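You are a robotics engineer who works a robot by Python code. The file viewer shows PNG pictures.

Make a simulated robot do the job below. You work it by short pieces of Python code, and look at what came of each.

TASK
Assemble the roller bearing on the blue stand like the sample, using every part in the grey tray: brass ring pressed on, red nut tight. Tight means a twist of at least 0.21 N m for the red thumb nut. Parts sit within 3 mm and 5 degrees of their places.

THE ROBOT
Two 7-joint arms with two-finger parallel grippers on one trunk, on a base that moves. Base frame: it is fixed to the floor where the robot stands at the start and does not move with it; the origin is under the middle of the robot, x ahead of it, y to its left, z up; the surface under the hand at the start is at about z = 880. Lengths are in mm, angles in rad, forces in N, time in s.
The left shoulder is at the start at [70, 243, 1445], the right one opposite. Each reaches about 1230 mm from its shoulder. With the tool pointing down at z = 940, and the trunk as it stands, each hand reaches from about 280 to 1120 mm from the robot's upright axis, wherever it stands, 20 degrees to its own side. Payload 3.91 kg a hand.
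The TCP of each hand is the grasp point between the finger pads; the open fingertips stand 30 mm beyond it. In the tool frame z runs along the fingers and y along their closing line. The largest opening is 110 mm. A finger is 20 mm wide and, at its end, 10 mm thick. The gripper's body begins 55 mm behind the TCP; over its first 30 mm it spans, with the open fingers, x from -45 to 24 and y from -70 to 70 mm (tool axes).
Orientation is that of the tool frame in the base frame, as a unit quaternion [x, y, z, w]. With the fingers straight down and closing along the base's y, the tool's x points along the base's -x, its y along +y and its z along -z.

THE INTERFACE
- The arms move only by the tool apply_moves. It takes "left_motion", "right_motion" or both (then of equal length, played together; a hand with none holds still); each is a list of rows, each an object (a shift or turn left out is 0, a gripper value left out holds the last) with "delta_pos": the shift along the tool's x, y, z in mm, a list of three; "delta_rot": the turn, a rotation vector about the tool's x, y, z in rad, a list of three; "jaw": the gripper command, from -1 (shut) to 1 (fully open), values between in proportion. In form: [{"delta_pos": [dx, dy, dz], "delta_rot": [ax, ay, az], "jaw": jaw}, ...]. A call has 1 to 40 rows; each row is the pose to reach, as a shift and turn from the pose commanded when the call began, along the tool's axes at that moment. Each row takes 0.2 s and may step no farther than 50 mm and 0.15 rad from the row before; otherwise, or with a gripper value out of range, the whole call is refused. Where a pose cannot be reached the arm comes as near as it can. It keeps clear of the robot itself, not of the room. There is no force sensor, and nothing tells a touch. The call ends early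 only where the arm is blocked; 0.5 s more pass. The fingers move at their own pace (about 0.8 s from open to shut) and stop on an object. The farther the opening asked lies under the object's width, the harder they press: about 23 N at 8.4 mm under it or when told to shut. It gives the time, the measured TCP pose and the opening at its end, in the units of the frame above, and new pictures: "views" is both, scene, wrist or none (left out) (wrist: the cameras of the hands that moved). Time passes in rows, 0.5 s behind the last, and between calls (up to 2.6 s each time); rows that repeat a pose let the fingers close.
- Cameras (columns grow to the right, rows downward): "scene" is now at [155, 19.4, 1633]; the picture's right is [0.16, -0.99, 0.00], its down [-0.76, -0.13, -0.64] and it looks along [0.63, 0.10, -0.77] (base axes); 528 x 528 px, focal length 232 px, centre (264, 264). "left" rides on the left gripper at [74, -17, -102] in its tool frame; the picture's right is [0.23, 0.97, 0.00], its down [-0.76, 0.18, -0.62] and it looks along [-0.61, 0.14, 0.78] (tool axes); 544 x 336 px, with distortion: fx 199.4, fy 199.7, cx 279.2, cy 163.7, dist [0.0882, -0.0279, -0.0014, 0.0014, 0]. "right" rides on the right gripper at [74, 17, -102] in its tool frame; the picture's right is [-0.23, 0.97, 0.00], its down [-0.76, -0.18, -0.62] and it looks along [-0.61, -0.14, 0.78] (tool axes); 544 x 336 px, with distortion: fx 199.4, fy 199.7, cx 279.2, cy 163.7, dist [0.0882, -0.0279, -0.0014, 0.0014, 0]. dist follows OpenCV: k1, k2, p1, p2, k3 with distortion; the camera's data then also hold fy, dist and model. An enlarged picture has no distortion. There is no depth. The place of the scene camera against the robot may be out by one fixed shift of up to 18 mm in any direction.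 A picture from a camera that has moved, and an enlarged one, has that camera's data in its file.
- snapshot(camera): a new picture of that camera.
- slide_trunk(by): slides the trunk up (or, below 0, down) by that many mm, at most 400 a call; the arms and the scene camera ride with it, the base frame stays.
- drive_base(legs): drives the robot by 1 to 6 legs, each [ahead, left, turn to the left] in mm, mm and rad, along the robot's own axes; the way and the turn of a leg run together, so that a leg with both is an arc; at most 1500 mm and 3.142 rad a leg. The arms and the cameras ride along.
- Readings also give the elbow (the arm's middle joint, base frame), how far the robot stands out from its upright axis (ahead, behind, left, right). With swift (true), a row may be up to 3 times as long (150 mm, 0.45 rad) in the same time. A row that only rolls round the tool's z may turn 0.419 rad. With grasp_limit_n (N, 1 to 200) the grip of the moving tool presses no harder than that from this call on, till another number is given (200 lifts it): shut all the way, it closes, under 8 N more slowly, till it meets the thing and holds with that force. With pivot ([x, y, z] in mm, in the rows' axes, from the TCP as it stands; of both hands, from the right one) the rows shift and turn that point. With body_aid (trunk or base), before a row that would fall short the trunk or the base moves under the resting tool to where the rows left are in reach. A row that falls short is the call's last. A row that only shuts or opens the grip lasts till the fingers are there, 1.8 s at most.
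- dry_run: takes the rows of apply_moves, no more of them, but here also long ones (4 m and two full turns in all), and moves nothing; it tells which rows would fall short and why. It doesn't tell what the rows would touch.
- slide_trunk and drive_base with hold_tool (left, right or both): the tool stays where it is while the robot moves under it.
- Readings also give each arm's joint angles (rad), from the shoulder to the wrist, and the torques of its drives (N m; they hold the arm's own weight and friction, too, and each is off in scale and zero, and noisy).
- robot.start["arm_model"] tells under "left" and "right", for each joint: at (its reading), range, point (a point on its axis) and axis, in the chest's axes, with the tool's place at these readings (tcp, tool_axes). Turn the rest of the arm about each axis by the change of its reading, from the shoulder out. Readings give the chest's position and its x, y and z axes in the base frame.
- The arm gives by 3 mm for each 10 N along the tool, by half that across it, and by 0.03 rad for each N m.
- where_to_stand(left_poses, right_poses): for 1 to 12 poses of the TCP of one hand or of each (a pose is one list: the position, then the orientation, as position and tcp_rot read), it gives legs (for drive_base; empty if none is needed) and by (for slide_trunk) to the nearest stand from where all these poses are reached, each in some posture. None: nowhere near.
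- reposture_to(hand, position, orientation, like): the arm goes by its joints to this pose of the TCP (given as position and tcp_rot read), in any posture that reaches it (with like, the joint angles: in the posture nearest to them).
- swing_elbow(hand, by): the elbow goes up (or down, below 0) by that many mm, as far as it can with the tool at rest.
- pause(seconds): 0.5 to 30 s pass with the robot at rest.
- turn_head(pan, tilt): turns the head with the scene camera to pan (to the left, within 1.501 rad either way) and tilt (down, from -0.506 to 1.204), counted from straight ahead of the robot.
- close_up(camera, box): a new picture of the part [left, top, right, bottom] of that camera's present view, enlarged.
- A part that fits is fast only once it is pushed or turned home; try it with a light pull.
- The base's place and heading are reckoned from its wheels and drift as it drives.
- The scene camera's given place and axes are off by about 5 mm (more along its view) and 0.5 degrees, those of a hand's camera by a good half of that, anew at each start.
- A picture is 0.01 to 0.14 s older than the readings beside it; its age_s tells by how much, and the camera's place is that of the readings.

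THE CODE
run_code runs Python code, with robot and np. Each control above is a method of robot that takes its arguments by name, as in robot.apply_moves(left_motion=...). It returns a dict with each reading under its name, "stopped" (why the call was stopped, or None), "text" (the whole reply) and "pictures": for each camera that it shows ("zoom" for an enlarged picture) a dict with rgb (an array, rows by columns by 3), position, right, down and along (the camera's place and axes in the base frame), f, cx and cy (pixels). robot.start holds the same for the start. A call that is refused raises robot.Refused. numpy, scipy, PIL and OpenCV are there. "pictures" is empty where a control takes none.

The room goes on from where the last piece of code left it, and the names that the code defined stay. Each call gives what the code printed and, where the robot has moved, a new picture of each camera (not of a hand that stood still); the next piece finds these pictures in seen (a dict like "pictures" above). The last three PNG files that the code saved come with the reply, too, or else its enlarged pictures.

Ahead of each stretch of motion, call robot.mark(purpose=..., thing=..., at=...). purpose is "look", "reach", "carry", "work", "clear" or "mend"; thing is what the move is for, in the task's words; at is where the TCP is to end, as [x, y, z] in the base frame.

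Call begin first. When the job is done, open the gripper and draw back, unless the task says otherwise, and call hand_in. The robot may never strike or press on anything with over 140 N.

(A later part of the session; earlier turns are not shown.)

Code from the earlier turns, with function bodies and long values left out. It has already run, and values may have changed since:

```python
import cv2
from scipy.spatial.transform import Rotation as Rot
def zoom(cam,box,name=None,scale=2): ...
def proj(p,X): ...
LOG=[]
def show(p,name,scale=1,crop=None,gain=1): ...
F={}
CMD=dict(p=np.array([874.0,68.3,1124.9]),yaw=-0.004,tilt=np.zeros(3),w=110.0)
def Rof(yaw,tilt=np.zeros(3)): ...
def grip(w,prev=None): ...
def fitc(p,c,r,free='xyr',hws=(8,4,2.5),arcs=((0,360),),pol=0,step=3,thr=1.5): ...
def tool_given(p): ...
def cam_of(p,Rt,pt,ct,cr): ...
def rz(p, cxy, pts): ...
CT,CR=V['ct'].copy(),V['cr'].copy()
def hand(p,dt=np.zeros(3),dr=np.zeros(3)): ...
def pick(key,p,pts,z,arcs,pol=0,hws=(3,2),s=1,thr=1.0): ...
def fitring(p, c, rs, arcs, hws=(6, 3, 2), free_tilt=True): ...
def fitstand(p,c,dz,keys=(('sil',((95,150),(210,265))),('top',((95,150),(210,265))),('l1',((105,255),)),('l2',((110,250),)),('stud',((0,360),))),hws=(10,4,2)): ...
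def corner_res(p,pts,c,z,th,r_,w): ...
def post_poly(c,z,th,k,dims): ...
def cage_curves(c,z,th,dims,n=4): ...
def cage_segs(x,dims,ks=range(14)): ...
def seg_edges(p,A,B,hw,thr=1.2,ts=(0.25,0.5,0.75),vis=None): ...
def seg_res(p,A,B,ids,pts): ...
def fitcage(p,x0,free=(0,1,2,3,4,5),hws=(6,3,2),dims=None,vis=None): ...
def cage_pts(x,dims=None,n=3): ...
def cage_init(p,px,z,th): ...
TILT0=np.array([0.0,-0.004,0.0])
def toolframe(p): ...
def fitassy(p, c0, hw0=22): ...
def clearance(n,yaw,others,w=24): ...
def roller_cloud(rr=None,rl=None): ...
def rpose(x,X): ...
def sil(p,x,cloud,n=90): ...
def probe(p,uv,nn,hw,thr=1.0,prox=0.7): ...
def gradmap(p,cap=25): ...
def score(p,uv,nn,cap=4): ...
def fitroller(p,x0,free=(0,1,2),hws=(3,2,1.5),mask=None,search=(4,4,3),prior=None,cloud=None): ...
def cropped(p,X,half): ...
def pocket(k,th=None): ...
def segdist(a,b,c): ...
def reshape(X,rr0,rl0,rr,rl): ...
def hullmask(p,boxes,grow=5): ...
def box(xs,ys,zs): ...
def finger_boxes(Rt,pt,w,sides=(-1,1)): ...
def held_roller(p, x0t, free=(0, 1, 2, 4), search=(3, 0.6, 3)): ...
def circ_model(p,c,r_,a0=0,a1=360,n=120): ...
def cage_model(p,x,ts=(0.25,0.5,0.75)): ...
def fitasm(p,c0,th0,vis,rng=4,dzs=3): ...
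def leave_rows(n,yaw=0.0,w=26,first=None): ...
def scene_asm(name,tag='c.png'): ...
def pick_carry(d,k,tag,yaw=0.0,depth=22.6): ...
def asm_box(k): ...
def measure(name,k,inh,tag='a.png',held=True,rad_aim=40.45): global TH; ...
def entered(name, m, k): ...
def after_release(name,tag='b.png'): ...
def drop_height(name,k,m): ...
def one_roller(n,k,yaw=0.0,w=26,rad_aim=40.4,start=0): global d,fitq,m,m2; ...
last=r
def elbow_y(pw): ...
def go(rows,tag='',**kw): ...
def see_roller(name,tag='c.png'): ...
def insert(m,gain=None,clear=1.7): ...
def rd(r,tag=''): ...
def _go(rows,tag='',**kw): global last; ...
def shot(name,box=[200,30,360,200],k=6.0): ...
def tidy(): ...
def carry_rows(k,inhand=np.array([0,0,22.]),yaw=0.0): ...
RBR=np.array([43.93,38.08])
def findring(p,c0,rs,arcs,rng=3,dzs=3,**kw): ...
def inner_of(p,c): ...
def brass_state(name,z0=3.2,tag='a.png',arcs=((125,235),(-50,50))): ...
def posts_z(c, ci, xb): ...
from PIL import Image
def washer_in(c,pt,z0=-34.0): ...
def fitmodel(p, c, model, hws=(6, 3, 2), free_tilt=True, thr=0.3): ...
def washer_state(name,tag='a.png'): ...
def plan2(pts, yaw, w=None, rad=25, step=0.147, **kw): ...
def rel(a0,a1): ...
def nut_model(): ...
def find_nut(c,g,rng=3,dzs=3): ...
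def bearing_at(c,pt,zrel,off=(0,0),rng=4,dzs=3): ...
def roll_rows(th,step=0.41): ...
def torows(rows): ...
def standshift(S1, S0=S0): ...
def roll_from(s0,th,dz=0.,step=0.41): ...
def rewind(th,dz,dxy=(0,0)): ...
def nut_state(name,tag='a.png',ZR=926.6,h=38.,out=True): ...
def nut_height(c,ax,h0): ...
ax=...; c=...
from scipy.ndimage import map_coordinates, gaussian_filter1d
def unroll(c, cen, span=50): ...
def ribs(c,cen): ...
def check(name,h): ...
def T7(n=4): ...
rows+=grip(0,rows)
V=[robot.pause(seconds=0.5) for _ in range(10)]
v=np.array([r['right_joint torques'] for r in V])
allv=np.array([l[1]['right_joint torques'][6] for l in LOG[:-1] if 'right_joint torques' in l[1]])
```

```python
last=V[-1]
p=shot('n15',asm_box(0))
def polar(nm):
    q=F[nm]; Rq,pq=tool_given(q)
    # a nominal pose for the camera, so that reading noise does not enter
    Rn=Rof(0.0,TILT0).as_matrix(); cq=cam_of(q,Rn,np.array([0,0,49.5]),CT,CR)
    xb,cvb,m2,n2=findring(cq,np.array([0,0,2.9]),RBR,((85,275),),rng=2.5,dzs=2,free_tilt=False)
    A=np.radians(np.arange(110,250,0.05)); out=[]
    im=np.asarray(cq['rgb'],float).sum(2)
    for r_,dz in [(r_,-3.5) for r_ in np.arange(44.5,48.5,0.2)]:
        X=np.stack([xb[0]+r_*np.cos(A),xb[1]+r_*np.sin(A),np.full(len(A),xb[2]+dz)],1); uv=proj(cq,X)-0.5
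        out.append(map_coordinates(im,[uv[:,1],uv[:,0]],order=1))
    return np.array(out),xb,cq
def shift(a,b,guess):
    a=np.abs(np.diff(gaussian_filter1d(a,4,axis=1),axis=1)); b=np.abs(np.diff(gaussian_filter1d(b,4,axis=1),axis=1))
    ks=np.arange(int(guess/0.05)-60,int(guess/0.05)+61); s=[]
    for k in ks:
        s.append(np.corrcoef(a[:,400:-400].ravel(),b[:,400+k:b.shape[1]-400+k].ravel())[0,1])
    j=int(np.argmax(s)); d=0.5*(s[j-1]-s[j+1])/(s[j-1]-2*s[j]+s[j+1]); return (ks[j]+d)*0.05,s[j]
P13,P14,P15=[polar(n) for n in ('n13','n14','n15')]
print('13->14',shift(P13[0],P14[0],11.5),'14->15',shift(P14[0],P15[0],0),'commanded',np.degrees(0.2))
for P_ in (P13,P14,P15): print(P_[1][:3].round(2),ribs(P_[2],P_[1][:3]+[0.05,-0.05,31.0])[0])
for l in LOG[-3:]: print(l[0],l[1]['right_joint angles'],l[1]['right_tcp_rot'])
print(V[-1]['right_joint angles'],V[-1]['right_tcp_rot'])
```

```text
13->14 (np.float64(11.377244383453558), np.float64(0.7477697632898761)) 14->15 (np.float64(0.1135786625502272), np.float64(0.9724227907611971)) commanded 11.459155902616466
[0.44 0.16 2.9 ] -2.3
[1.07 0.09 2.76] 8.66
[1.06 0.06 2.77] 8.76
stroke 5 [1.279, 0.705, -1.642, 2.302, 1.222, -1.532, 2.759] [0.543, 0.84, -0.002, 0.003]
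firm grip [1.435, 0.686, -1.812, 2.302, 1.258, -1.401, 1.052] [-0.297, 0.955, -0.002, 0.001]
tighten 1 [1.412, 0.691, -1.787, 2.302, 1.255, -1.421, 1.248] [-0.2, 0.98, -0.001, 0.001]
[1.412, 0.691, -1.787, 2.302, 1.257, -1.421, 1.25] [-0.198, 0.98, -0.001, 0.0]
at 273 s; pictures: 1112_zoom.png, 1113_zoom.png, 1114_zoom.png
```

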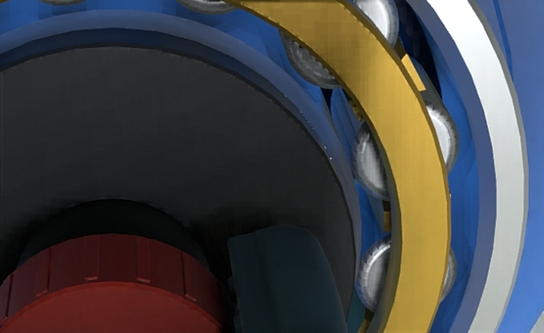

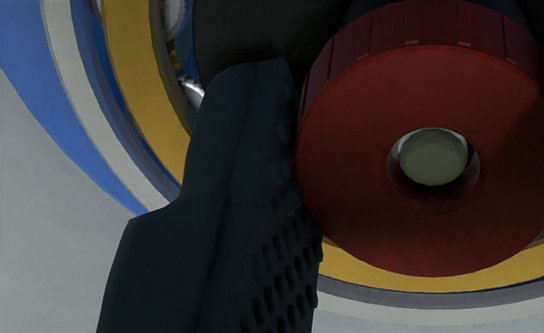

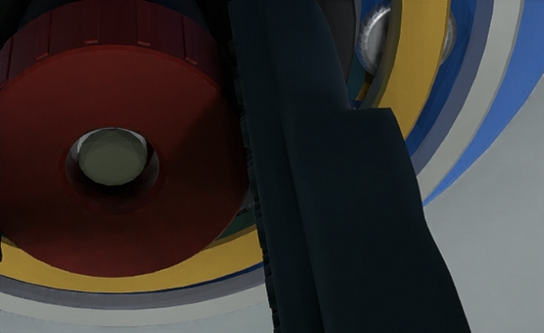

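```python
np.set_printoptions(linewidth=160,suppress=True)
print('right at rest std',v.std(0).round(3)); print(v)
vl=np.array([r['left_joint torques'] for r in V]); print('left std',vl.std(0).round(3)); print(vl)
L=np.array([l[1]['left_joint torques'] for l in LOG if 'left_joint torques' in l[1]]); print(L[:,6].mean(),L[:,6].std(),L[-15:,6])
print([ (r['time']) for r in V])
print(V[0]['text'])
```

```text
right at rest std [0.449 0.58  0.757 0.408 0.208 0.236 0.09 ]
[[33.31  5.25 24.96 -0.75 -0.15 -0.45  0.31]
 [33.29  3.56 24.95 -0.82 -0.13 -0.48  0.29]
 [32.1   4.51 26.04  0.12 -0.76 -0.19  0.51]
 [32.55  4.56 26.87 -0.74 -0.1  -0.43  0.21]
 [32.03  4.44 25.93 -0.25 -0.29 -0.09  0.45]
 [32.45  4.95 25.03 -0.13 -0.47 -0.32  0.48]
 [32.84  5.38 24.48  0.03 -0.12 -0.47  0.37]
 [33.3   3.76 24.88 -0.97 -0.37 -0.8   0.37]
 [32.81  4.72 24.8   0.03 -0.43 -0.91  0.37]
 [32.56  3.92 24.32  0.07 -0.54 -0.38  0.46]]
left std [0.142 0.177 0.087 0.099 0.012 0.014 0.014]
[[27.27 24.59 19.58  3.44  0.72  0.27  0.53]
 [27.23 24.8  19.66  3.41  0.69  0.23  0.55]
 [27.04 24.23 19.47  3.52  0.7   0.23  0.56]
 [27.06 24.43 19.45  3.25  0.69  0.23  0.54]
 [27.51 24.63 19.51  3.61  0.71  0.24  0.54]
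 [27.43 24.43 19.65  3.6   0.69  0.23  0.52]
 [27.23 24.39 19.7   3.45  0.68  0.24  0.57]
 [27.18 24.45 19.54  3.42  0.71  0.22  0.54]
 [27.37 24.18 19.67  3.41  0.69  0.22  0.53]
 [27.21 24.33 19.67  3.5   0.7   0.25  0.54]]
0.5349579831932773 0.033377745053254464 [0.57 0.55 0.52 0.6  0.49 0.55 0.5  0.48 0.54 0.55 0.49 0.49 0.56 0.53 0.54]
[268.7, 269.2, 269.7, 270.2, 270.7, 271.2, 271.8, 272.3, 272.8, 273.3]
time: 268.7
left_position: [826.0, 746.0, 1038.8]
left_tcp_rot: [-0.001, 1.0, -0.001, -0.002]
left_width: 110.0
left_joint angles: [0.833, 1.115, -0.826, 1.857, 1.293, -1.705, 0.604]
left_joint torques: [27.27, 24.59, 19.58, 3.44, 0.72, 0.27, 0.53]
left_elbow: [388.0, 996.4, 1180.5]
right_position: [617.2, 215.8, 976.8]
right_tcp_rot: [-0.199, 0.98, -0.001, 0.0]
right_width: 30.6
right_joint angles: [1.412, 0.691, -1.787, 2.302, 1.255, -1.421, 1.25]
right_joint torques: [33.31, 5.25, 24.96, -0.75, -0.15, -0.45, 0.31]
right_elbow: [609.9, -275.7, 1256.1]
trunk travel left (down, up): [-779.0, 161.0]
robot x, y, heading: [108.3, 280.8, 0.002]
stands out: [778.0, 270.0, 815.0, 642.0]
chest position: [118.5, 283.0, 1334.5]
chest axes: [[1.0, -0.0002, -0.0083], [0.0002, 1.0, -0.0023], [0.0083, 0.0023, 1.0]]
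head pan, tilt: [0.166, 0.866]
at 273 s; pictures: none, as the robot has not moved
```

```python
robot.mark(purpose="work",thing="red nut",at=[618.1,217.4,976.])
y0=CMD['yaw']; TW=[]
def lag(nm,y0=y0,ref=P15):
    shot(nm,asm_box(0)); Pn=polar(nm); cm=np.degrees(y0-CMD['yaw']); s,q=shift(ref[0],Pn[0],cm)
    rb=ribs(Pn[2],Pn[1][:3]+[0.05,-0.05,31.0])[0]
    return cm,s,q,rb
for i in range(3):
    go([dict(CMD,yaw=CMD['yaw']-0.02)],'twist')
    t7=last['right_joint torques'][6]; cm,s,q,rb=lag('t%d'%i)
    print('   commanded %.3f turned %.3f deg (q %.2f) lag %.4f rad = %.2f Nm | T7-rest %.2f | ribs %.2f'%(cm,s,q,np.radians(cm-s),np.radians(cm-s)/0.03,t7-0.39,rb),last['right_joint angles'])
for i in range(3):
    last=robot.pause(seconds=0.5); t7=last['right_joint torques'][6]; cm,s,q,rb=lag('u%d'%i)
    print(last['time'],'   commanded %.3f turned %.3f deg (q %.2f) lag %.4f rad = %.2f Nm | T7-rest %.2f | ribs %.2f'%(cm,s,q,np.radians(cm-s),np.radians(cm-s)/0.03,t7-0.39,rb))
show(hand(F['u2']),'a.png',gain=1.5)
```

```text
twist t 273.7 w 30.5 T [31.74, 5.01, 25.23, -0.11, -0.29, -0.08, 0.49] el [607.0, -280.1, 1259.4] J4 2.3 
   commanded 1.146 turned 0.804 deg (q 0.92) lag 0.0060 rad = 0.20 Nm | T7-rest 0.10 | ribs 9.44 [1.41, 0.691, -1.785, 2.3, 1.257, -1.422, 1.264]
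twist t 274.1 w 30.5 T [31.26, 4.46, 25.63, 0.64, 0.52, -0.47, 0.44] el [607.0, -280.1, 1259.4] J4 2.304 
   commanded 2.292 turned 1.719 deg (q 0.92) lag 0.0100 rad = 0.33 Nm | T7-rest 0.05 | ribs -9.71 [1.408, 0.693, -1.782, 2.304, 1.25, -1.422, 1.283]
twist t 274.6 w 30.5 T [31.33, 3.69, 25.3, 0.76, -0.17, -0.38, 0.35] el [605.2, -279.8, 1253.7] J4 2.302 
   commanded 3.438 turned 2.862 deg (q 0.91) lag 0.0100 rad = 0.33 Nm | T7-rest -0.04 | ribs -8.57 [1.405, 0.693, -1.78, 2.302, 1.253, -1.424, 1.302]
275.1    commanded 3.438 turned 3.060 deg (q 0.90) lag 0.0066 rad = 0.22 Nm | T7-rest -0.07 | ribs -8.36
275.6    commanded 3.438 turned 3.079 deg (q 0.89) lag 0.0063 rad = 0.21 Nm | T7-rest -0.02 | ribs -8.27
276.1    commanded 3.438 turned 3.101 deg (q 0.90) lag 0.0059 rad = 0.20 Nm | T7-rest 0.07 | ribs -8.38
at 276 s; pictures: scene, right, a.png
```

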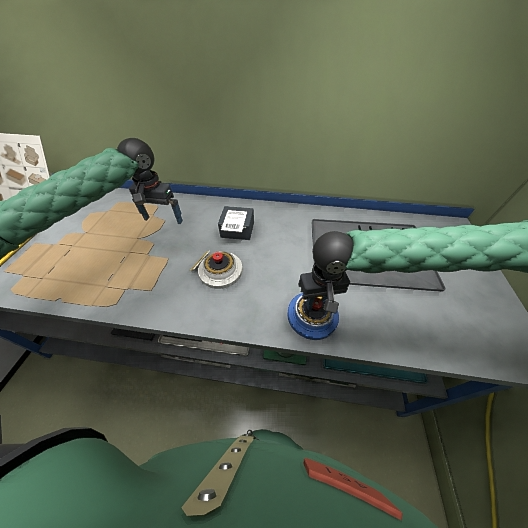

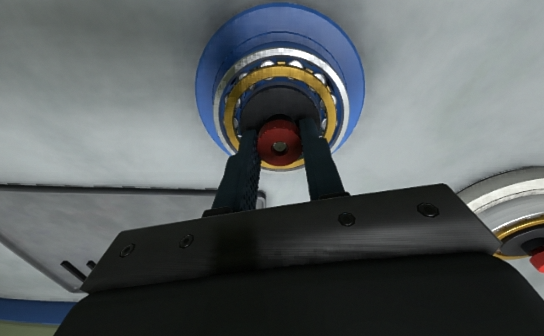

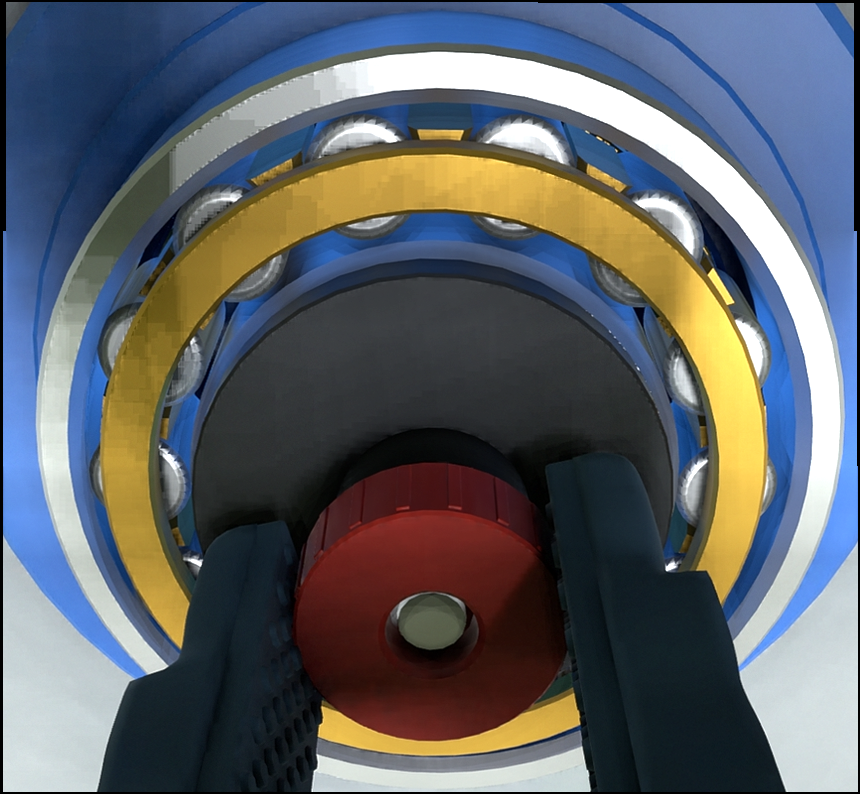

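```python
r=go([dict(CMD,yaw=CMD['yaw']-0.41)],'brisk twist',views='wrist')
def rep(nm):
    t7=last['right_joint torques'][6]; cm,s,q,rb=lag(nm)
    nutturn=((8.76+s-rb)+10)%20-10
    print(last['time'],'   commanded %.3f turned %.3f deg (q %.2f) lag %.4f rad | T7-rest %.2f | ribs %.2f nut turned (mod 20) %.2f'%(cm,s,q,np.radians(cm-s),t7-0.39,rb,nutturn),last['right_joint angles'][6],last['right_width'])
def shift(a,b,guess):
    # rollers repeat every 25.71 degrees
    k0=round(guess/(360/14)); g=guess-k0*360/14
    a=np.abs(np.diff(gaussian_filter1d(a,4,axis=1),axis=1)); b=np.abs(np.diff(gaussian_filter1d(b,4,axis=1),axis=1))
    ks=np.arange(int(g/0.05)-100,int(g/0.05)+61); s=[np.corrcoef(a[:,400:-400].ravel(),b[:,400+k:b.shape[1]-400+k].ravel())[0,1] for k in ks]
    j=int(np.clip(np.argmax(s),1,len(s)-2)); d=0.5*(s[j-1]-s[j+1])/(s[j-1]-2*s[j]+s[j+1]); return (ks[j]+d)*0.05+k0*360/14,s[j]
rep('v0')
for i in range(3):
    last=robot.pause(seconds=0.5); rep('v%d'%(i+1))
S1=zoom('scene',[291,290,335,334],'b.png',1.5); print(standshift(S1))
show(hand(F['v3']),'a.png',gain=1.5)
```

```text
brisk twist t 276.8 w 30.9 T [31.04, 3.64, 24.57, 0.56, -0.1, -0.29, 0.74] el [606.3, -280.4, 1242.9] J4 2.304 
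276.8    commanded 26.929 turned 26.464 deg (q 0.73) lag 0.0081 rad | T7-rest 0.35 | ribs 9.45 nut turned (mod 20) 5.77 1.707 30.9
277.3    commanded 26.929 turned 26.583 deg (q 0.73) lag 0.0060 rad | T7-rest 0.03 | ribs 9.42 nut turned (mod 20) 5.92 1.707 30.9
277.8    commanded 26.929 turned 26.623 deg (q 0.73) lag 0.0053 rad | T7-rest 0.21 | ribs 9.49 nut turned (mod 20) 5.89 1.709 30.9
278.3    commanded 26.929 turned 26.644 deg (q 0.73) lag 0.0050 rad | T7-rest 0.10 | ribs 9.55 nut turned (mod 20) 5.85 1.709 30.9
[(0, -1, 0.95), (0, -1, 0.95), (2, 0, 0.98)]
at 278 s; pictures: scene, right, b.png, a.png
```

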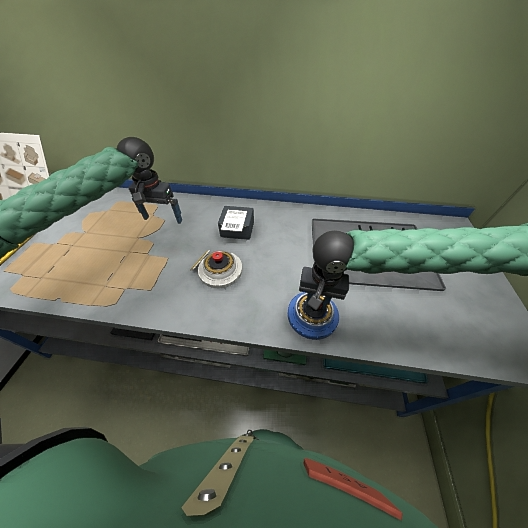

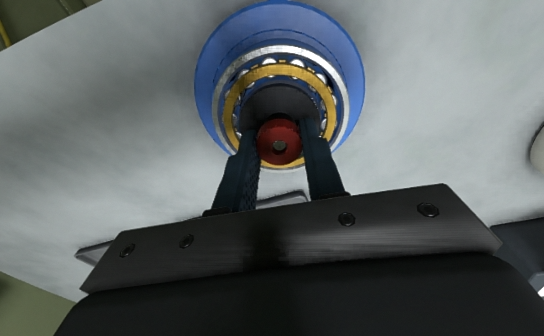

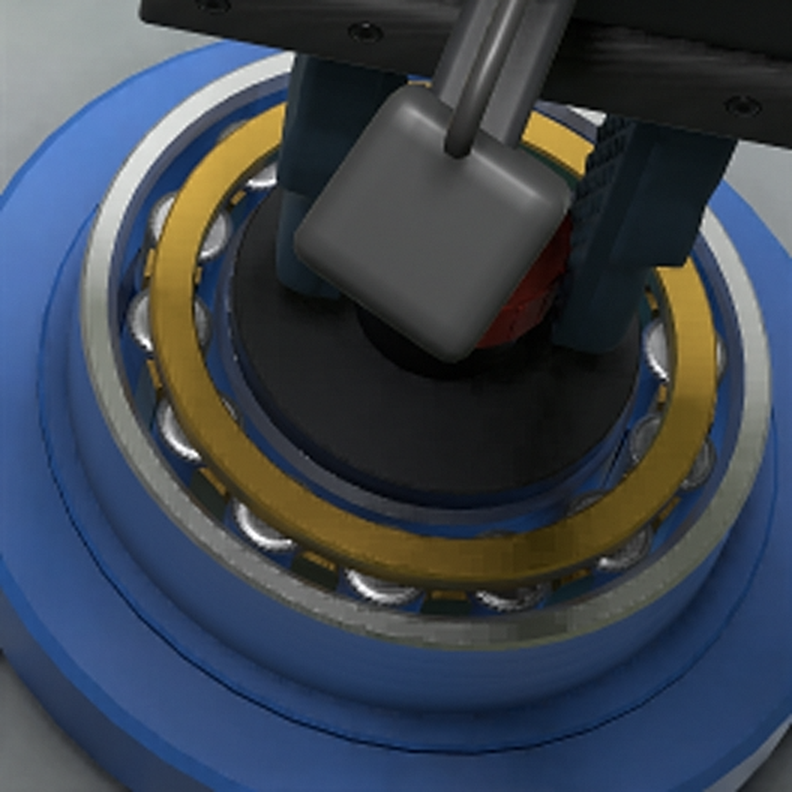

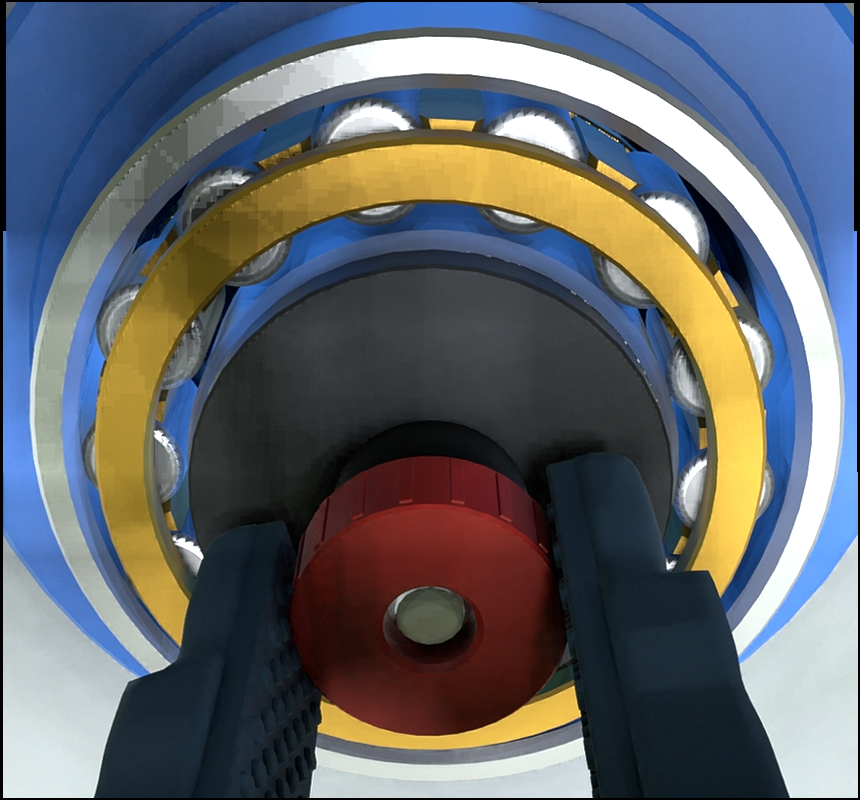

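```python
r=go([dict(CMD,yaw=CMD['yaw']-0.41)],'brisk twist 2',views='wrist')
rep('v4')
for i in range(3):
    last=robot.pause(seconds=0.5); rep('v%d'%(i+5))
S1=zoom('scene',[291,290,335,334],'b.png',1.5); print(standshift(S1))
show(hand(F['v7']),'a.png',gain=1.5)
```

```text
brisk twist 2 t 278.8 w 30.6 T [32.15, 5.79, 26.26, 0.77, -0.11, -0.43, 0.71] el [600.4, -281.3, 1230.3] J4 2.3 
278.8    commanded 50.420 turned 49.668 deg (q 0.63) lag 0.0131 rad | T7-rest 0.32 | ribs -8.19 nut turned (mod 20) 6.62 2.1 30.6
279.3    commanded 50.420 turned 49.770 deg (q 0.64) lag 0.0113 rad | T7-rest 0.09 | ribs -8.17 nut turned (mod 20) 6.70 2.101 30.2
279.8    commanded 50.420 turned 49.784 deg (q 0.64) lag 0.0111 rad | T7-rest 0.03 | ribs -8.22 nut turned (mod 20) 6.76 2.101 30.2
280.3    commanded 50.420 turned 49.791 deg (q 0.65) lag 0.0110 rad | T7-rest 0.12 | ribs -8.19 nut turned (mod 20) 6.74 2.101 30.2
[(-1, 6, 0.89), (-2, 5, 0.94), (0, 6, 0.95)]
at 280 s; pictures: scene, right, b.png, a.png
```

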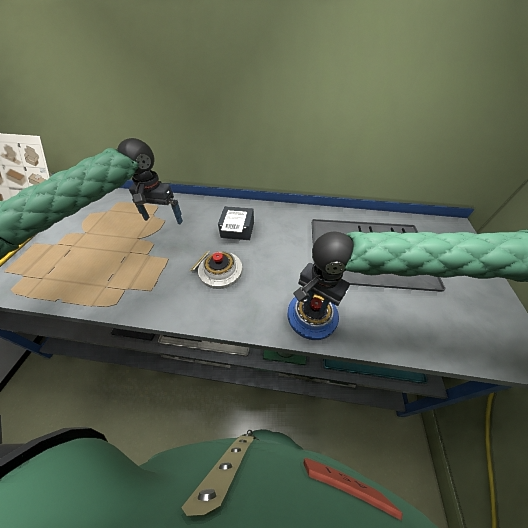

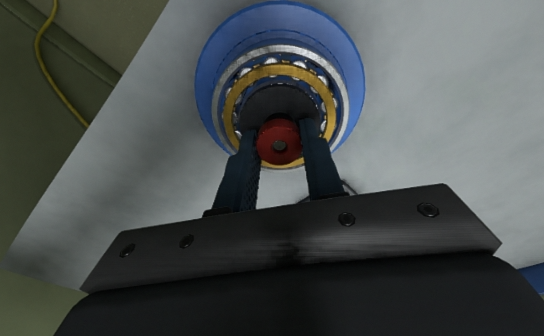

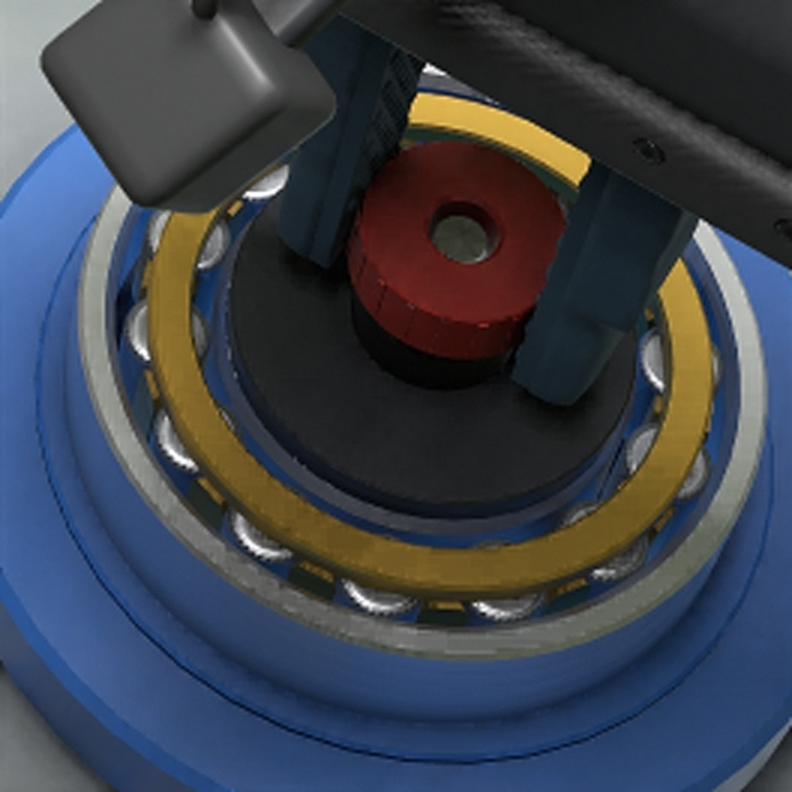

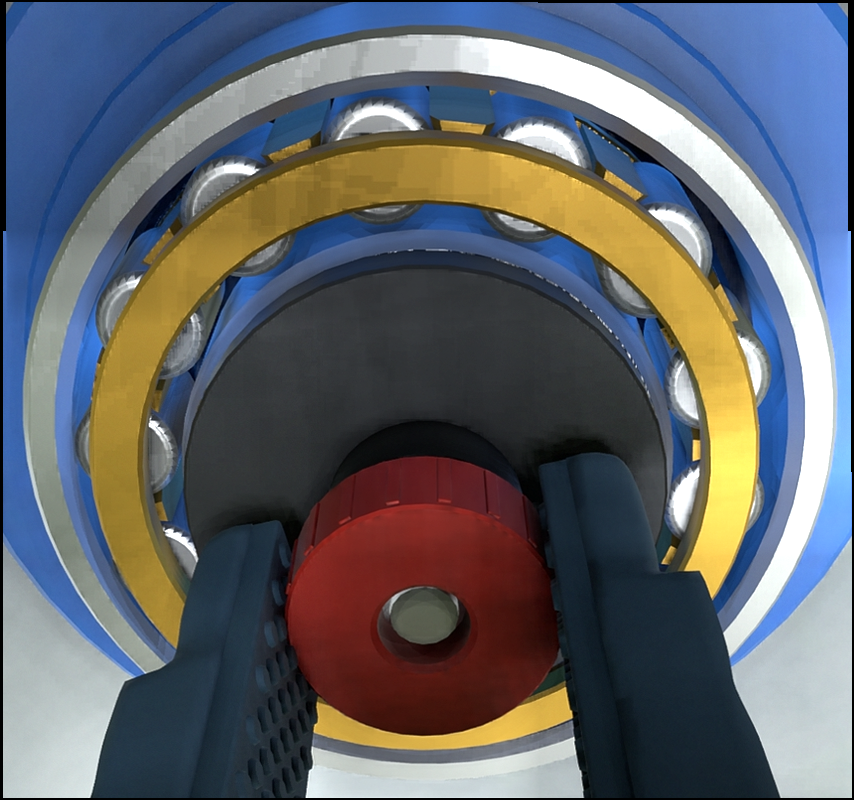

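```python
r=go([dict(CMD,yaw=CMD['yaw']-0.3),dict(CMD,yaw=CMD['yaw']-0.71)],'last twist',views='wrist')
rep('v8')
last=robot.pause(seconds=0.5); rep('v9')
S1=zoom('scene',[291,290,335,334],'b.png',1.5); print(standshift(S1))
show(hand(F['v9']),'a.png',gain=1.5)
```

```text
last twist t 281.2 w 31.1 T [29.8, 4.03, 26.32, 1.15, 0.48, -0.25, 0.57] el [591.0, -284.7, 1203.7] J4 2.302 
281.2    commanded 91.100 turned 91.029 deg (q 0.46) lag 0.0012 rad | T7-rest 0.18 | ribs -8.41 nut turned (mod 20) 8.20 2.798 31.1
281.7    commanded 91.100 turned 91.097 deg (q 0.47) lag 0.0001 rad | T7-rest 0.13 | ribs -8.29 nut turned (mod 20) 8.15 2.798 31.1
[(-1, 8, 0.94), (-1, 8, 0.96), (0, 8, 0.98)]
at 282 s; pictures: scene, right, b.png, a.png
```

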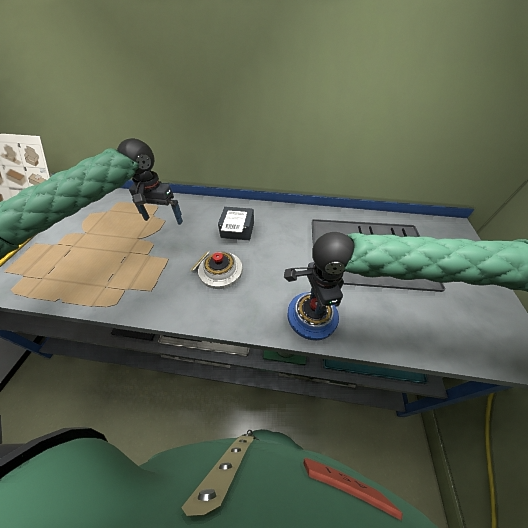

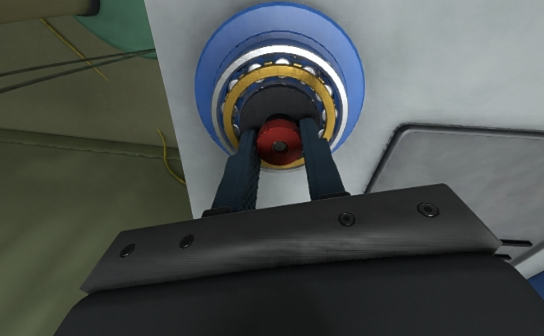

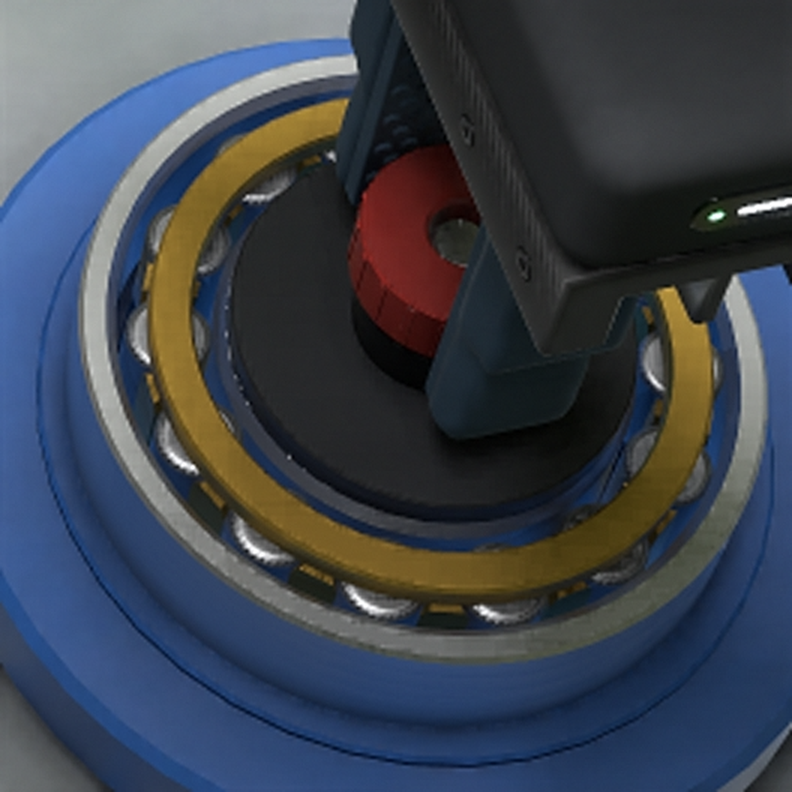

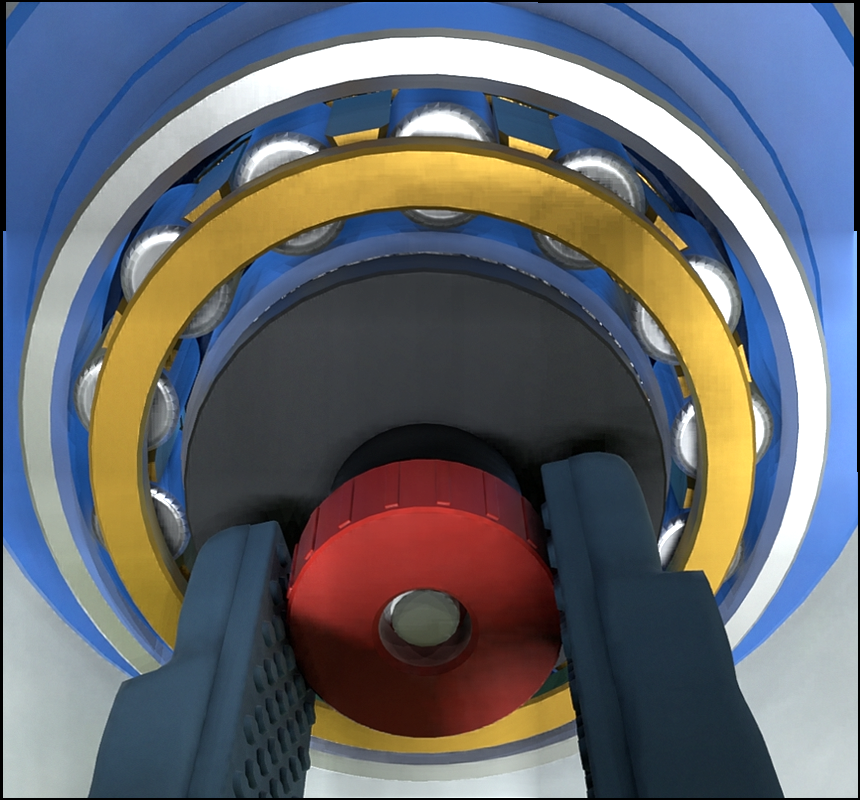

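```python
def nut_abs(nm):
    q=F[nm]; sv=dict(CMD); CMD.update(q['cmd'])
    cq=hand(q); Rq,pq=tool_given(q); a_,_,m=bearing_at(cq,pq,926.6-q['cmd']['p'][2],rng=2.5,dzs=3)
    h=nut_height(cq,a_,34.2)
    # nut's top against the stud's top, both on one upright axis
    ch,rh,uv,rms,k=fitc(cq,a_+[0,0,h],6.12,free='xy',hws=(4,2),thr=0.3)
    cs,rs,uv,rms2,k2=fitc(cq,np.r_[ch[:2],ch[2]-3.2],3.93,free='z',hws=(8,4,2),arcs=(rel(-70,70),),thr=0.5)
    ph,U=ribs(cq,ch); a0=np.degrees(np.arctan2(*(cq['position']-ch)[1::-1]))
    CMD.update(sv); return cq,ch,cs,h,(ph+a0)%20
tiles=[]
for nm in ('n11','n12','n13','n14','n15','u2','v3','v7','v9'):
    cq,ch,cs,h,ab=nut_abs(nm); print(nm,'yaw %.2f'%F[nm]['cmd']['yaw'],'nut top',h,'nut over stud %.2f'%(ch[2]-cs[2]),'rib angle in the room (mod 20) %.1f'%ab)
    u,v_=proj(cq,ch)[0].astype(int); t=np.asarray(cq['rgb'])[v_-65:v_+65,u-65:u+65]; tiles.append(cv2.resize(np.clip(t*1.8,0,255).astype(np.uint8),None,fx=2.7,fy=2.7,interpolation=cv2.INTER_CUBIC))
Image.fromarray(np.concatenate([np.concatenate(tiles[i:i+3],1) for i in (0,3,6)])).save('a.png')
```

```text
n11 yaw -1.14 nut top 34.75 nut over stud 3.58 rib angle in the room (mod 20) 11.4
n12 yaw -1.14 nut top 34.2 nut over stud 3.03 rib angle in the room (mod 20) 18.1
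n13 yaw 0.61 nut top 33.55 nut over stud 3.05 rib angle in the room (mod 20) 18.3
n14 yaw 0.41 nut top 33.65 nut over stud 3.05 rib angle in the room (mod 20) 18.0
n15 yaw 0.41 nut top 33.65 nut over stud 3.05 rib angle in the room (mod 20) 18.1
u2 yaw 0.35 nut top 33.63 nut over stud 3.02 rib angle in the room (mod 20) 17.8
v3 yaw -0.06 nut top 33.88 nut over stud 2.99 rib angle in the room (mod 20) 12.9
v7 yaw -0.47 nut top 34.08 nut over stud 2.99 rib angle in the room (mod 20) 12.2
v9 yaw -1.18 nut top 34.2 nut over stud 3.01 rib angle in the room (mod 20) 12.3
at 282 s; pictures: a.png
```

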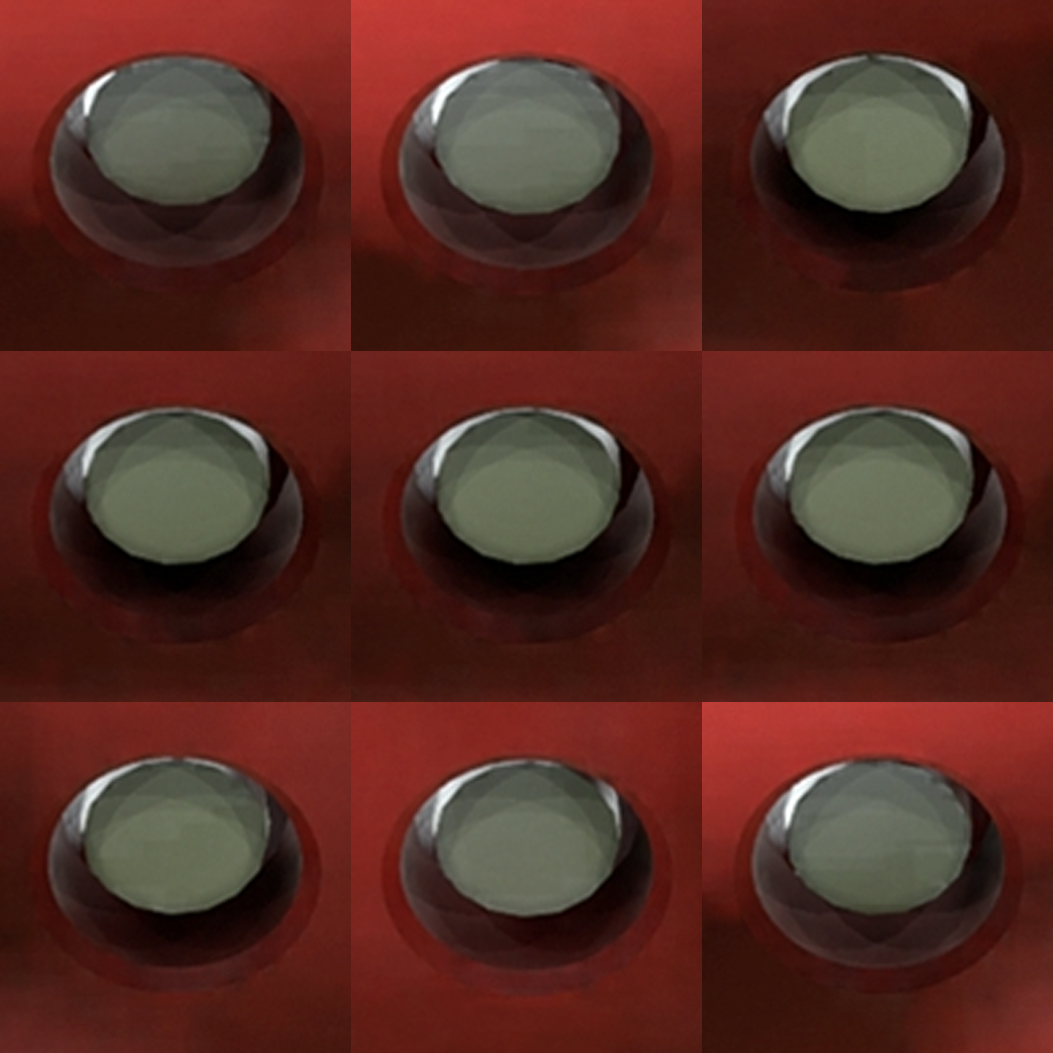

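```python
x,ax,pt,c=nut_state('p0',h=34.2,out=False); T0=np.array(last['right_joint torques']); z0=CMD['p'][2]; g0=pt[2]-ax[2]
go([dict(CMD,p=CMD['p']-[0,0,d]) for d in (2,4,6,6)],'push on grip')
x,ax,pt,c=nut_state('p1',h=34.2,out=False); print('hand went down %.2f of 6'%(g0-(pt[2]-ax[2])),np.array(last['right_joint torques'])-T0)
last=robot.pause(seconds=1.0)
x,ax,pt,c=nut_state('p2',h=34.2); print('hand went down %.2f of 6'%(g0-(pt[2]-ax[2])),np.array(last['right_joint torques'])-T0)
```

```text
p0 nut in tool [-0.27 -0.15 14.91] 0.22 | axis rel tcp [ -0.02  -0.76 -49.61] 0.17 | nut rel axis [-0.01  0.41 34.7 ] | sag -0.38
push on grip t 282.5 w 31.4 T [27.1, 5.44, 19.14, -0.85, -0.35, 0.4, 0.39] el [589.3, -285.8, 1199.5] J4 2.297 
p1 nut in tool [-0.3  -0.19 13.47] 0.28 | axis rel tcp [ -0.06  -0.75 -48.1 ] 0.14 | nut rel axis [ 0.01  0.37 34.63] | sag 4.11
hand went down 1.51 of 6 [-2.7  -0.53 -5.79 -3.05 -1.09  0.95 -0.13]
p2 nut in tool [-0.29 -0.19 13.3 ] 0.23 | axis rel tcp [ -0.07  -0.75 -47.92] 0.13 | nut rel axis [ 0.    0.37 34.62] | sag 3.93
hand went down 1.68 of 6 [-3.65  0.37 -5.51 -3.91 -1.33  0.79 -0.19]
at 284 s; pictures: scene, a.png
```

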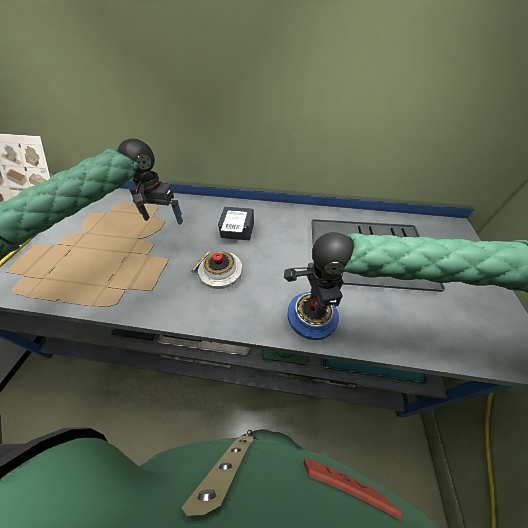

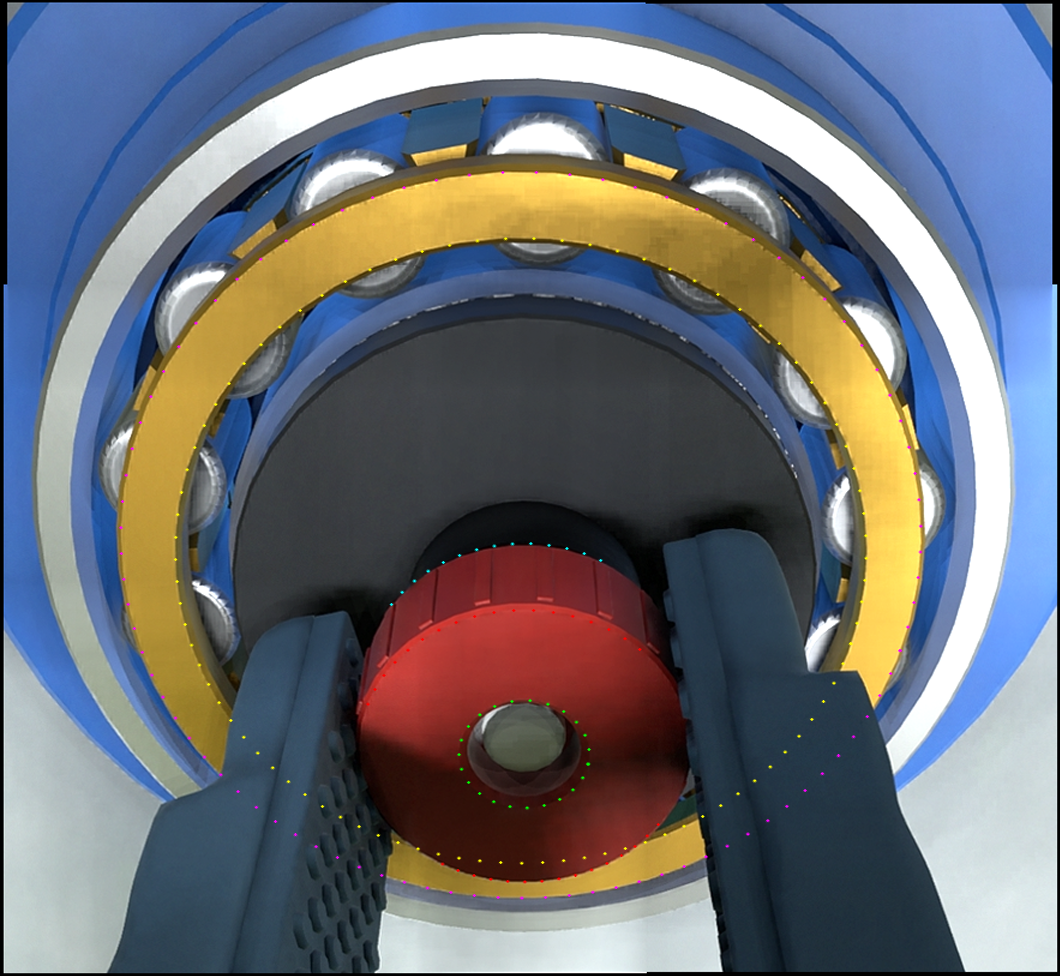

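```python
AM=robot.start['arm_model']['right']; print({k:(v if not isinstance(v,list) or len(v)<4 else len(v)) for k,v in AM.items()} if isinstance(AM,dict) else AM)
# finger edges in the hand camera's pictures (the camera rides with them)
def finger_edges(nm):
    q=F[nm]; cq=cam_of(q,np.eye(3),np.zeros(3),CT,CR); im=np.asarray(cq['rgb'],float).sum(2); out=[]
    for sgn in (-1,1):
        ys=np.arange(12,34,0.02); prof=np.zeros(len(ys))
        for z_ in np.arange(21.5,27.5,0.25):
            uv=proj(cq,np.stack([np.full(len(ys),9.5),sgn*ys,np.full(len(ys),z_)],1))-0.5; prof+=map_coordinates(im,[uv[:,1],uv[:,0]],order=1)
        g=np.abs(np.gradient(gaussian_filter1d(prof,5))); k=(ys>22)&(ys<31); out.append(ys[k][np.argmax(g[k])])
    return out
for nm in ('n2','n5','n8','n11','n12','n13','n14','n15','t0','t2','u2','v0','v3','v4','v7','v8','v9','p0','p1','p2'):
    e=finger_edges(nm); print(nm,np.round(e,2),'sum %.2f'%sum(e),'read',F[nm]['rd']['right_width'])
```

```text
{'at': 7, 'range': 7, 'point': 7, 'axis': 7, 'slides': 7, 'tcp': [706.7, -127.5, -197.5], 'tool_axes': [[-0.9999, 0.0003, -0.0171], [0.0002, 1.0, 0.0051], [0.0171, 0.0051, -0.9998]]}
n2 [30.18 25.8 ] sum 55.98 read 30.5
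n5 [25.3  30.84] sum 56.14 read 30.5
n8 [25.38 29.3 ] sum 54.68 read 30.4
n11 [25.42 30.94] sum 56.36 read 30.4
n12 [26.18 31.  ] sum 57.18 read 31.7
n13 [28.64 29.78] sum 58.42 read 30.5
n14 [25.68 29.72] sum 55.40 read 30.6
n15 [25.68 29.7 ] sum 55.38 read 30.6
t0 [25.68 29.58] sum 55.26 read 30.5
t2 [25.62 29.68] sum 55.30 read 30.5
u2 [25.62 29.68] sum 55.30 read 30.5
v0 [25.76 29.68] sum 55.44 read 30.9
v3 [25.72 29.66] sum 55.38 read 30.9
v4 [25.62 29.86] sum 55.48 read 30.6
v7 [25.5  29.88] sum 55.38 read 30.2
v8 [25.84 29.52] sum 55.36 read 31.1
v9 [25.76 29.54] sum 55.30 read 31.1
p0 [25.76 29.54] sum 55.30 read 31.1
p1 [25.88 29.68] sum 55.56 read 31.4
p2 [25.76 29.74] sum 55.50 read 31.1
at 284 s; pictures: none, as the robot has not moved
```

```python
def rect(nm):
    q=F[nm]; cq=cam_of(q,np.eye(3),np.zeros(3),CT,CR); im=np.asarray(cq['rgb'],float)
    ys=np.arange(-36,36,0.05); zs=np.arange(34,4,-0.1); Y,Z=np.meshgrid(ys,zs)
    uv=proj(cq,np.stack([np.full(Y.size,9.5),Y.ravel(),Z.ravel()],1))-0.5
    return np.stack([map_coordinates(im[...,k],[uv[:,1],uv[:,0]],order=1).reshape(Y.shape) for k in range(3)],-1),ys
names=('n8','n11','n12','n13','n14','u2','v3','v7','v9','p1','p2')
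R_=[rect(n)[0] for n in names]; ys=rect('n8')[1]
strip=np.concatenate([np.clip(r[20:110]*2.2,0,255) for r in R_]).astype(np.uint8)
for yv in (-26,-16,16,26): strip[::6,int((yv+36)/0.05)]=(255,255,0)
Image.fromarray(strip).save('a.png')
def jac(r):
    q=np.array(r['right_joint angles']); P=[np.array(p_,float) for p_ in AM['point']]; A=[np.array(a,float) for a in AM['axis']]; tcp=np.array(AM['tcp'],float)
    for i in range(7):
        Rm=Rot.from_rotvec(A[i]/np.linalg.norm(A[i])*(q[i]-AM['at'][i])).as_matrix()
        for j in range(i+1,7): P[j]=P[i]+Rm@(P[j]-P[i]); A[j]=Rm@A[j]
        tcp=P[i]+Rm@(tcp-P[i])
    return np.array([np.r_[np.cross(A[i],(tcp-P[i])/1000),A[i]] for i in range(7)])
J=jac(last); print(J.round(3))
Tn=np.mean([F[n]['rd']['right_joint torques'] for n in ('v8','v9')],0); 
Ts=[F[n]['rd']['right_joint torques'] for n in ('p1','p2')]
sig=np.array([.6,.6,.75,.45,.22,.24,.1])
for Tb,lab in ((Tn,'v8,v9'),(np.mean([F[n]['rd']['right_joint torques'] for n in ('n9','n10','n11','n12')],0),'n9-12')):
    dT=np.mean(Ts,0)-Tb; f=np.linalg.lstsq(J[:,:3]/sig[:,None],dT/sig,rcond=None)[0]; print(lab,dT.round(2),'force',f.round(1))
```

```text
[[ 0.352 -0.001  0.437  0.    -1.    -0.003]
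 [ 0.169 -0.521 -0.053 -0.293  0.002 -0.956]
 [ 0.268  0.158  0.413  0.728 -0.647 -0.225]
 [-0.481  0.093  0.165  0.333  0.046  0.942]
 [-0.19  -0.007 -0.004 -0.035  0.999 -0.037]
 [-0.007  0.19   0.     0.999  0.036  0.019]
 [ 0.    -0.     0.     0.019  0.003 -1.   ]]
v8,v9 [-3.18  0.89 -6.34 -2.96 -1.08  0.72 -0.18] force [  3.7   2.  -12.6]
n9-12 [-5.34  1.16 -7.55 -1.23  0.06  0.04 -0.05] force [ -1.2  -0.8 -13. ]
at 284 s; pictures: a.png
```

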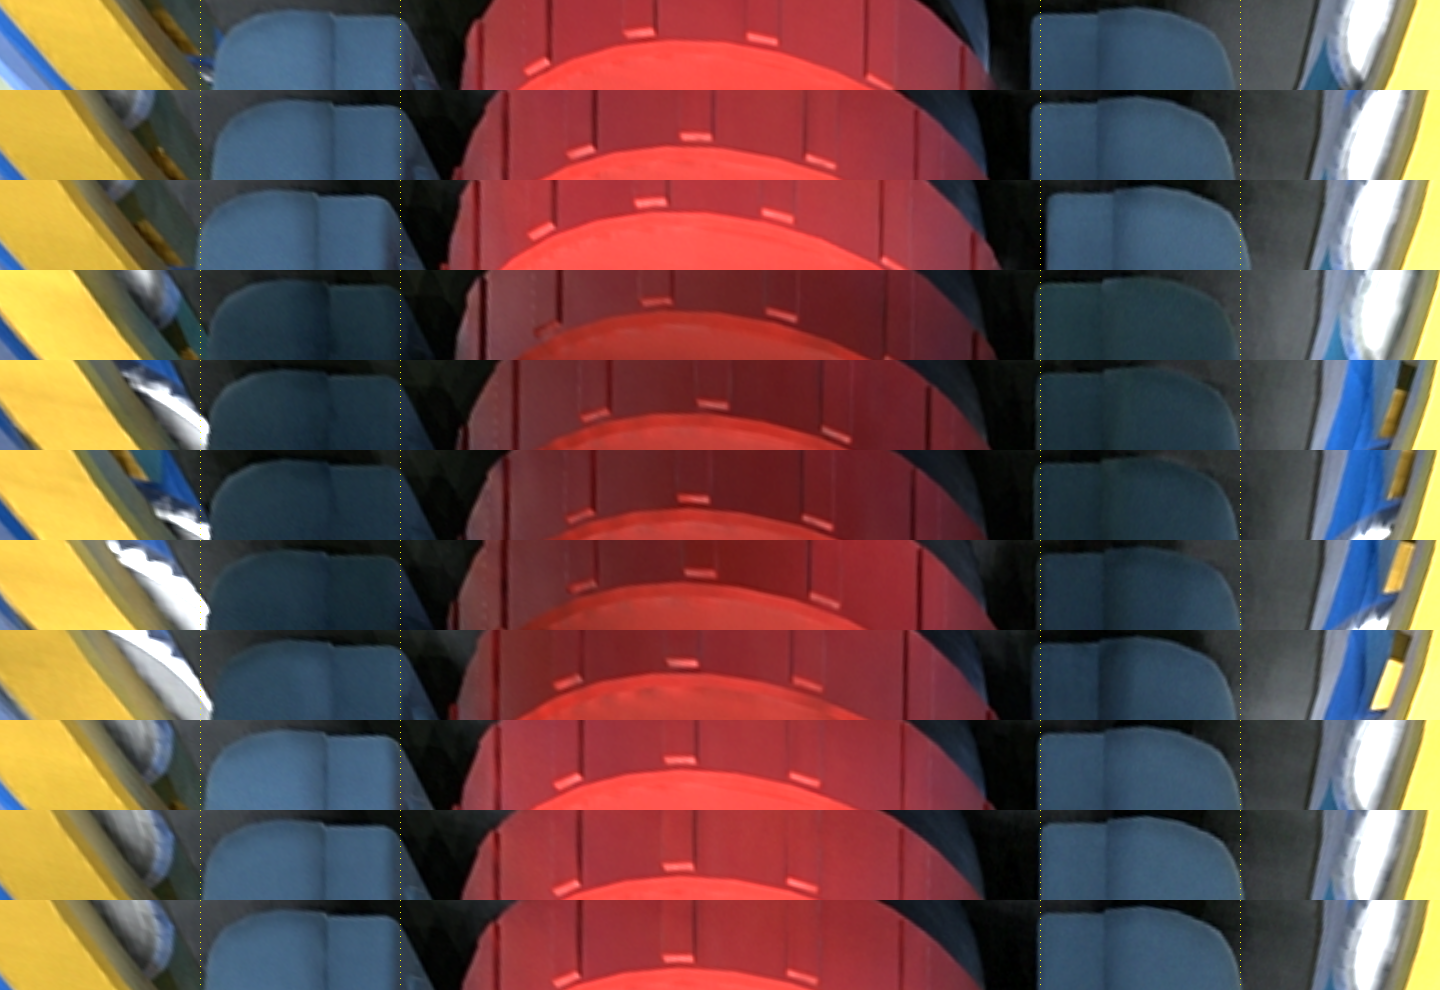

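```python
E=np.array([655.,105.,1075.])
robot.mark(purpose="clear",thing="red nut",at=[float(x) for x in E])
a=[dict(CMD,p=CMD['p']+[0,0,4.3])]; a+=grip(110,a)
sv=dict(CMD); CMD.update(a[-1]); b=plan2([np.r_[CMD['p'][:2],1035.],E],0.0,rad=30); CMD.update(sv)
print([np.round(r['p']).tolist() for r in a+b])
go(a+b,'draw back')
print(last['right_position'])
zoom('scene',[291,288,337,334],'a.png',2); zoom('scene',[196,240,242,286],'b.png',2); zoom('scene',[305,170,450,315],'c.png',2)
```

```text
[[618.0, 217.0, 975.0], [618.0, 217.0, 975.0], [618.0, 217.0, 980.0], [618.0, 217.0, 994.0], [618.0, 216.0, 1016.0], [623.0, 201.0, 1039.0], [632.0, 176.0, 1050.0], [640.0, 151.0, 1059.0], [646.0, 131.0, 1066.0], [651.0, 117.0, 1071.0], [654.0, 108.0, 1074.0], [655.0, 105.0, 1075.0]]
draw back t 286.9 w 110.0 T [30.1, 2.61, 26.97, -1.83, -0.06, -0.05, 0.24] el [518.4, -381.7, 1297.1] J4 2.335 
[655.8, 103.6, 1074.2]
at 287 s; pictures: scene, right, a.png, b.png, c.png
```

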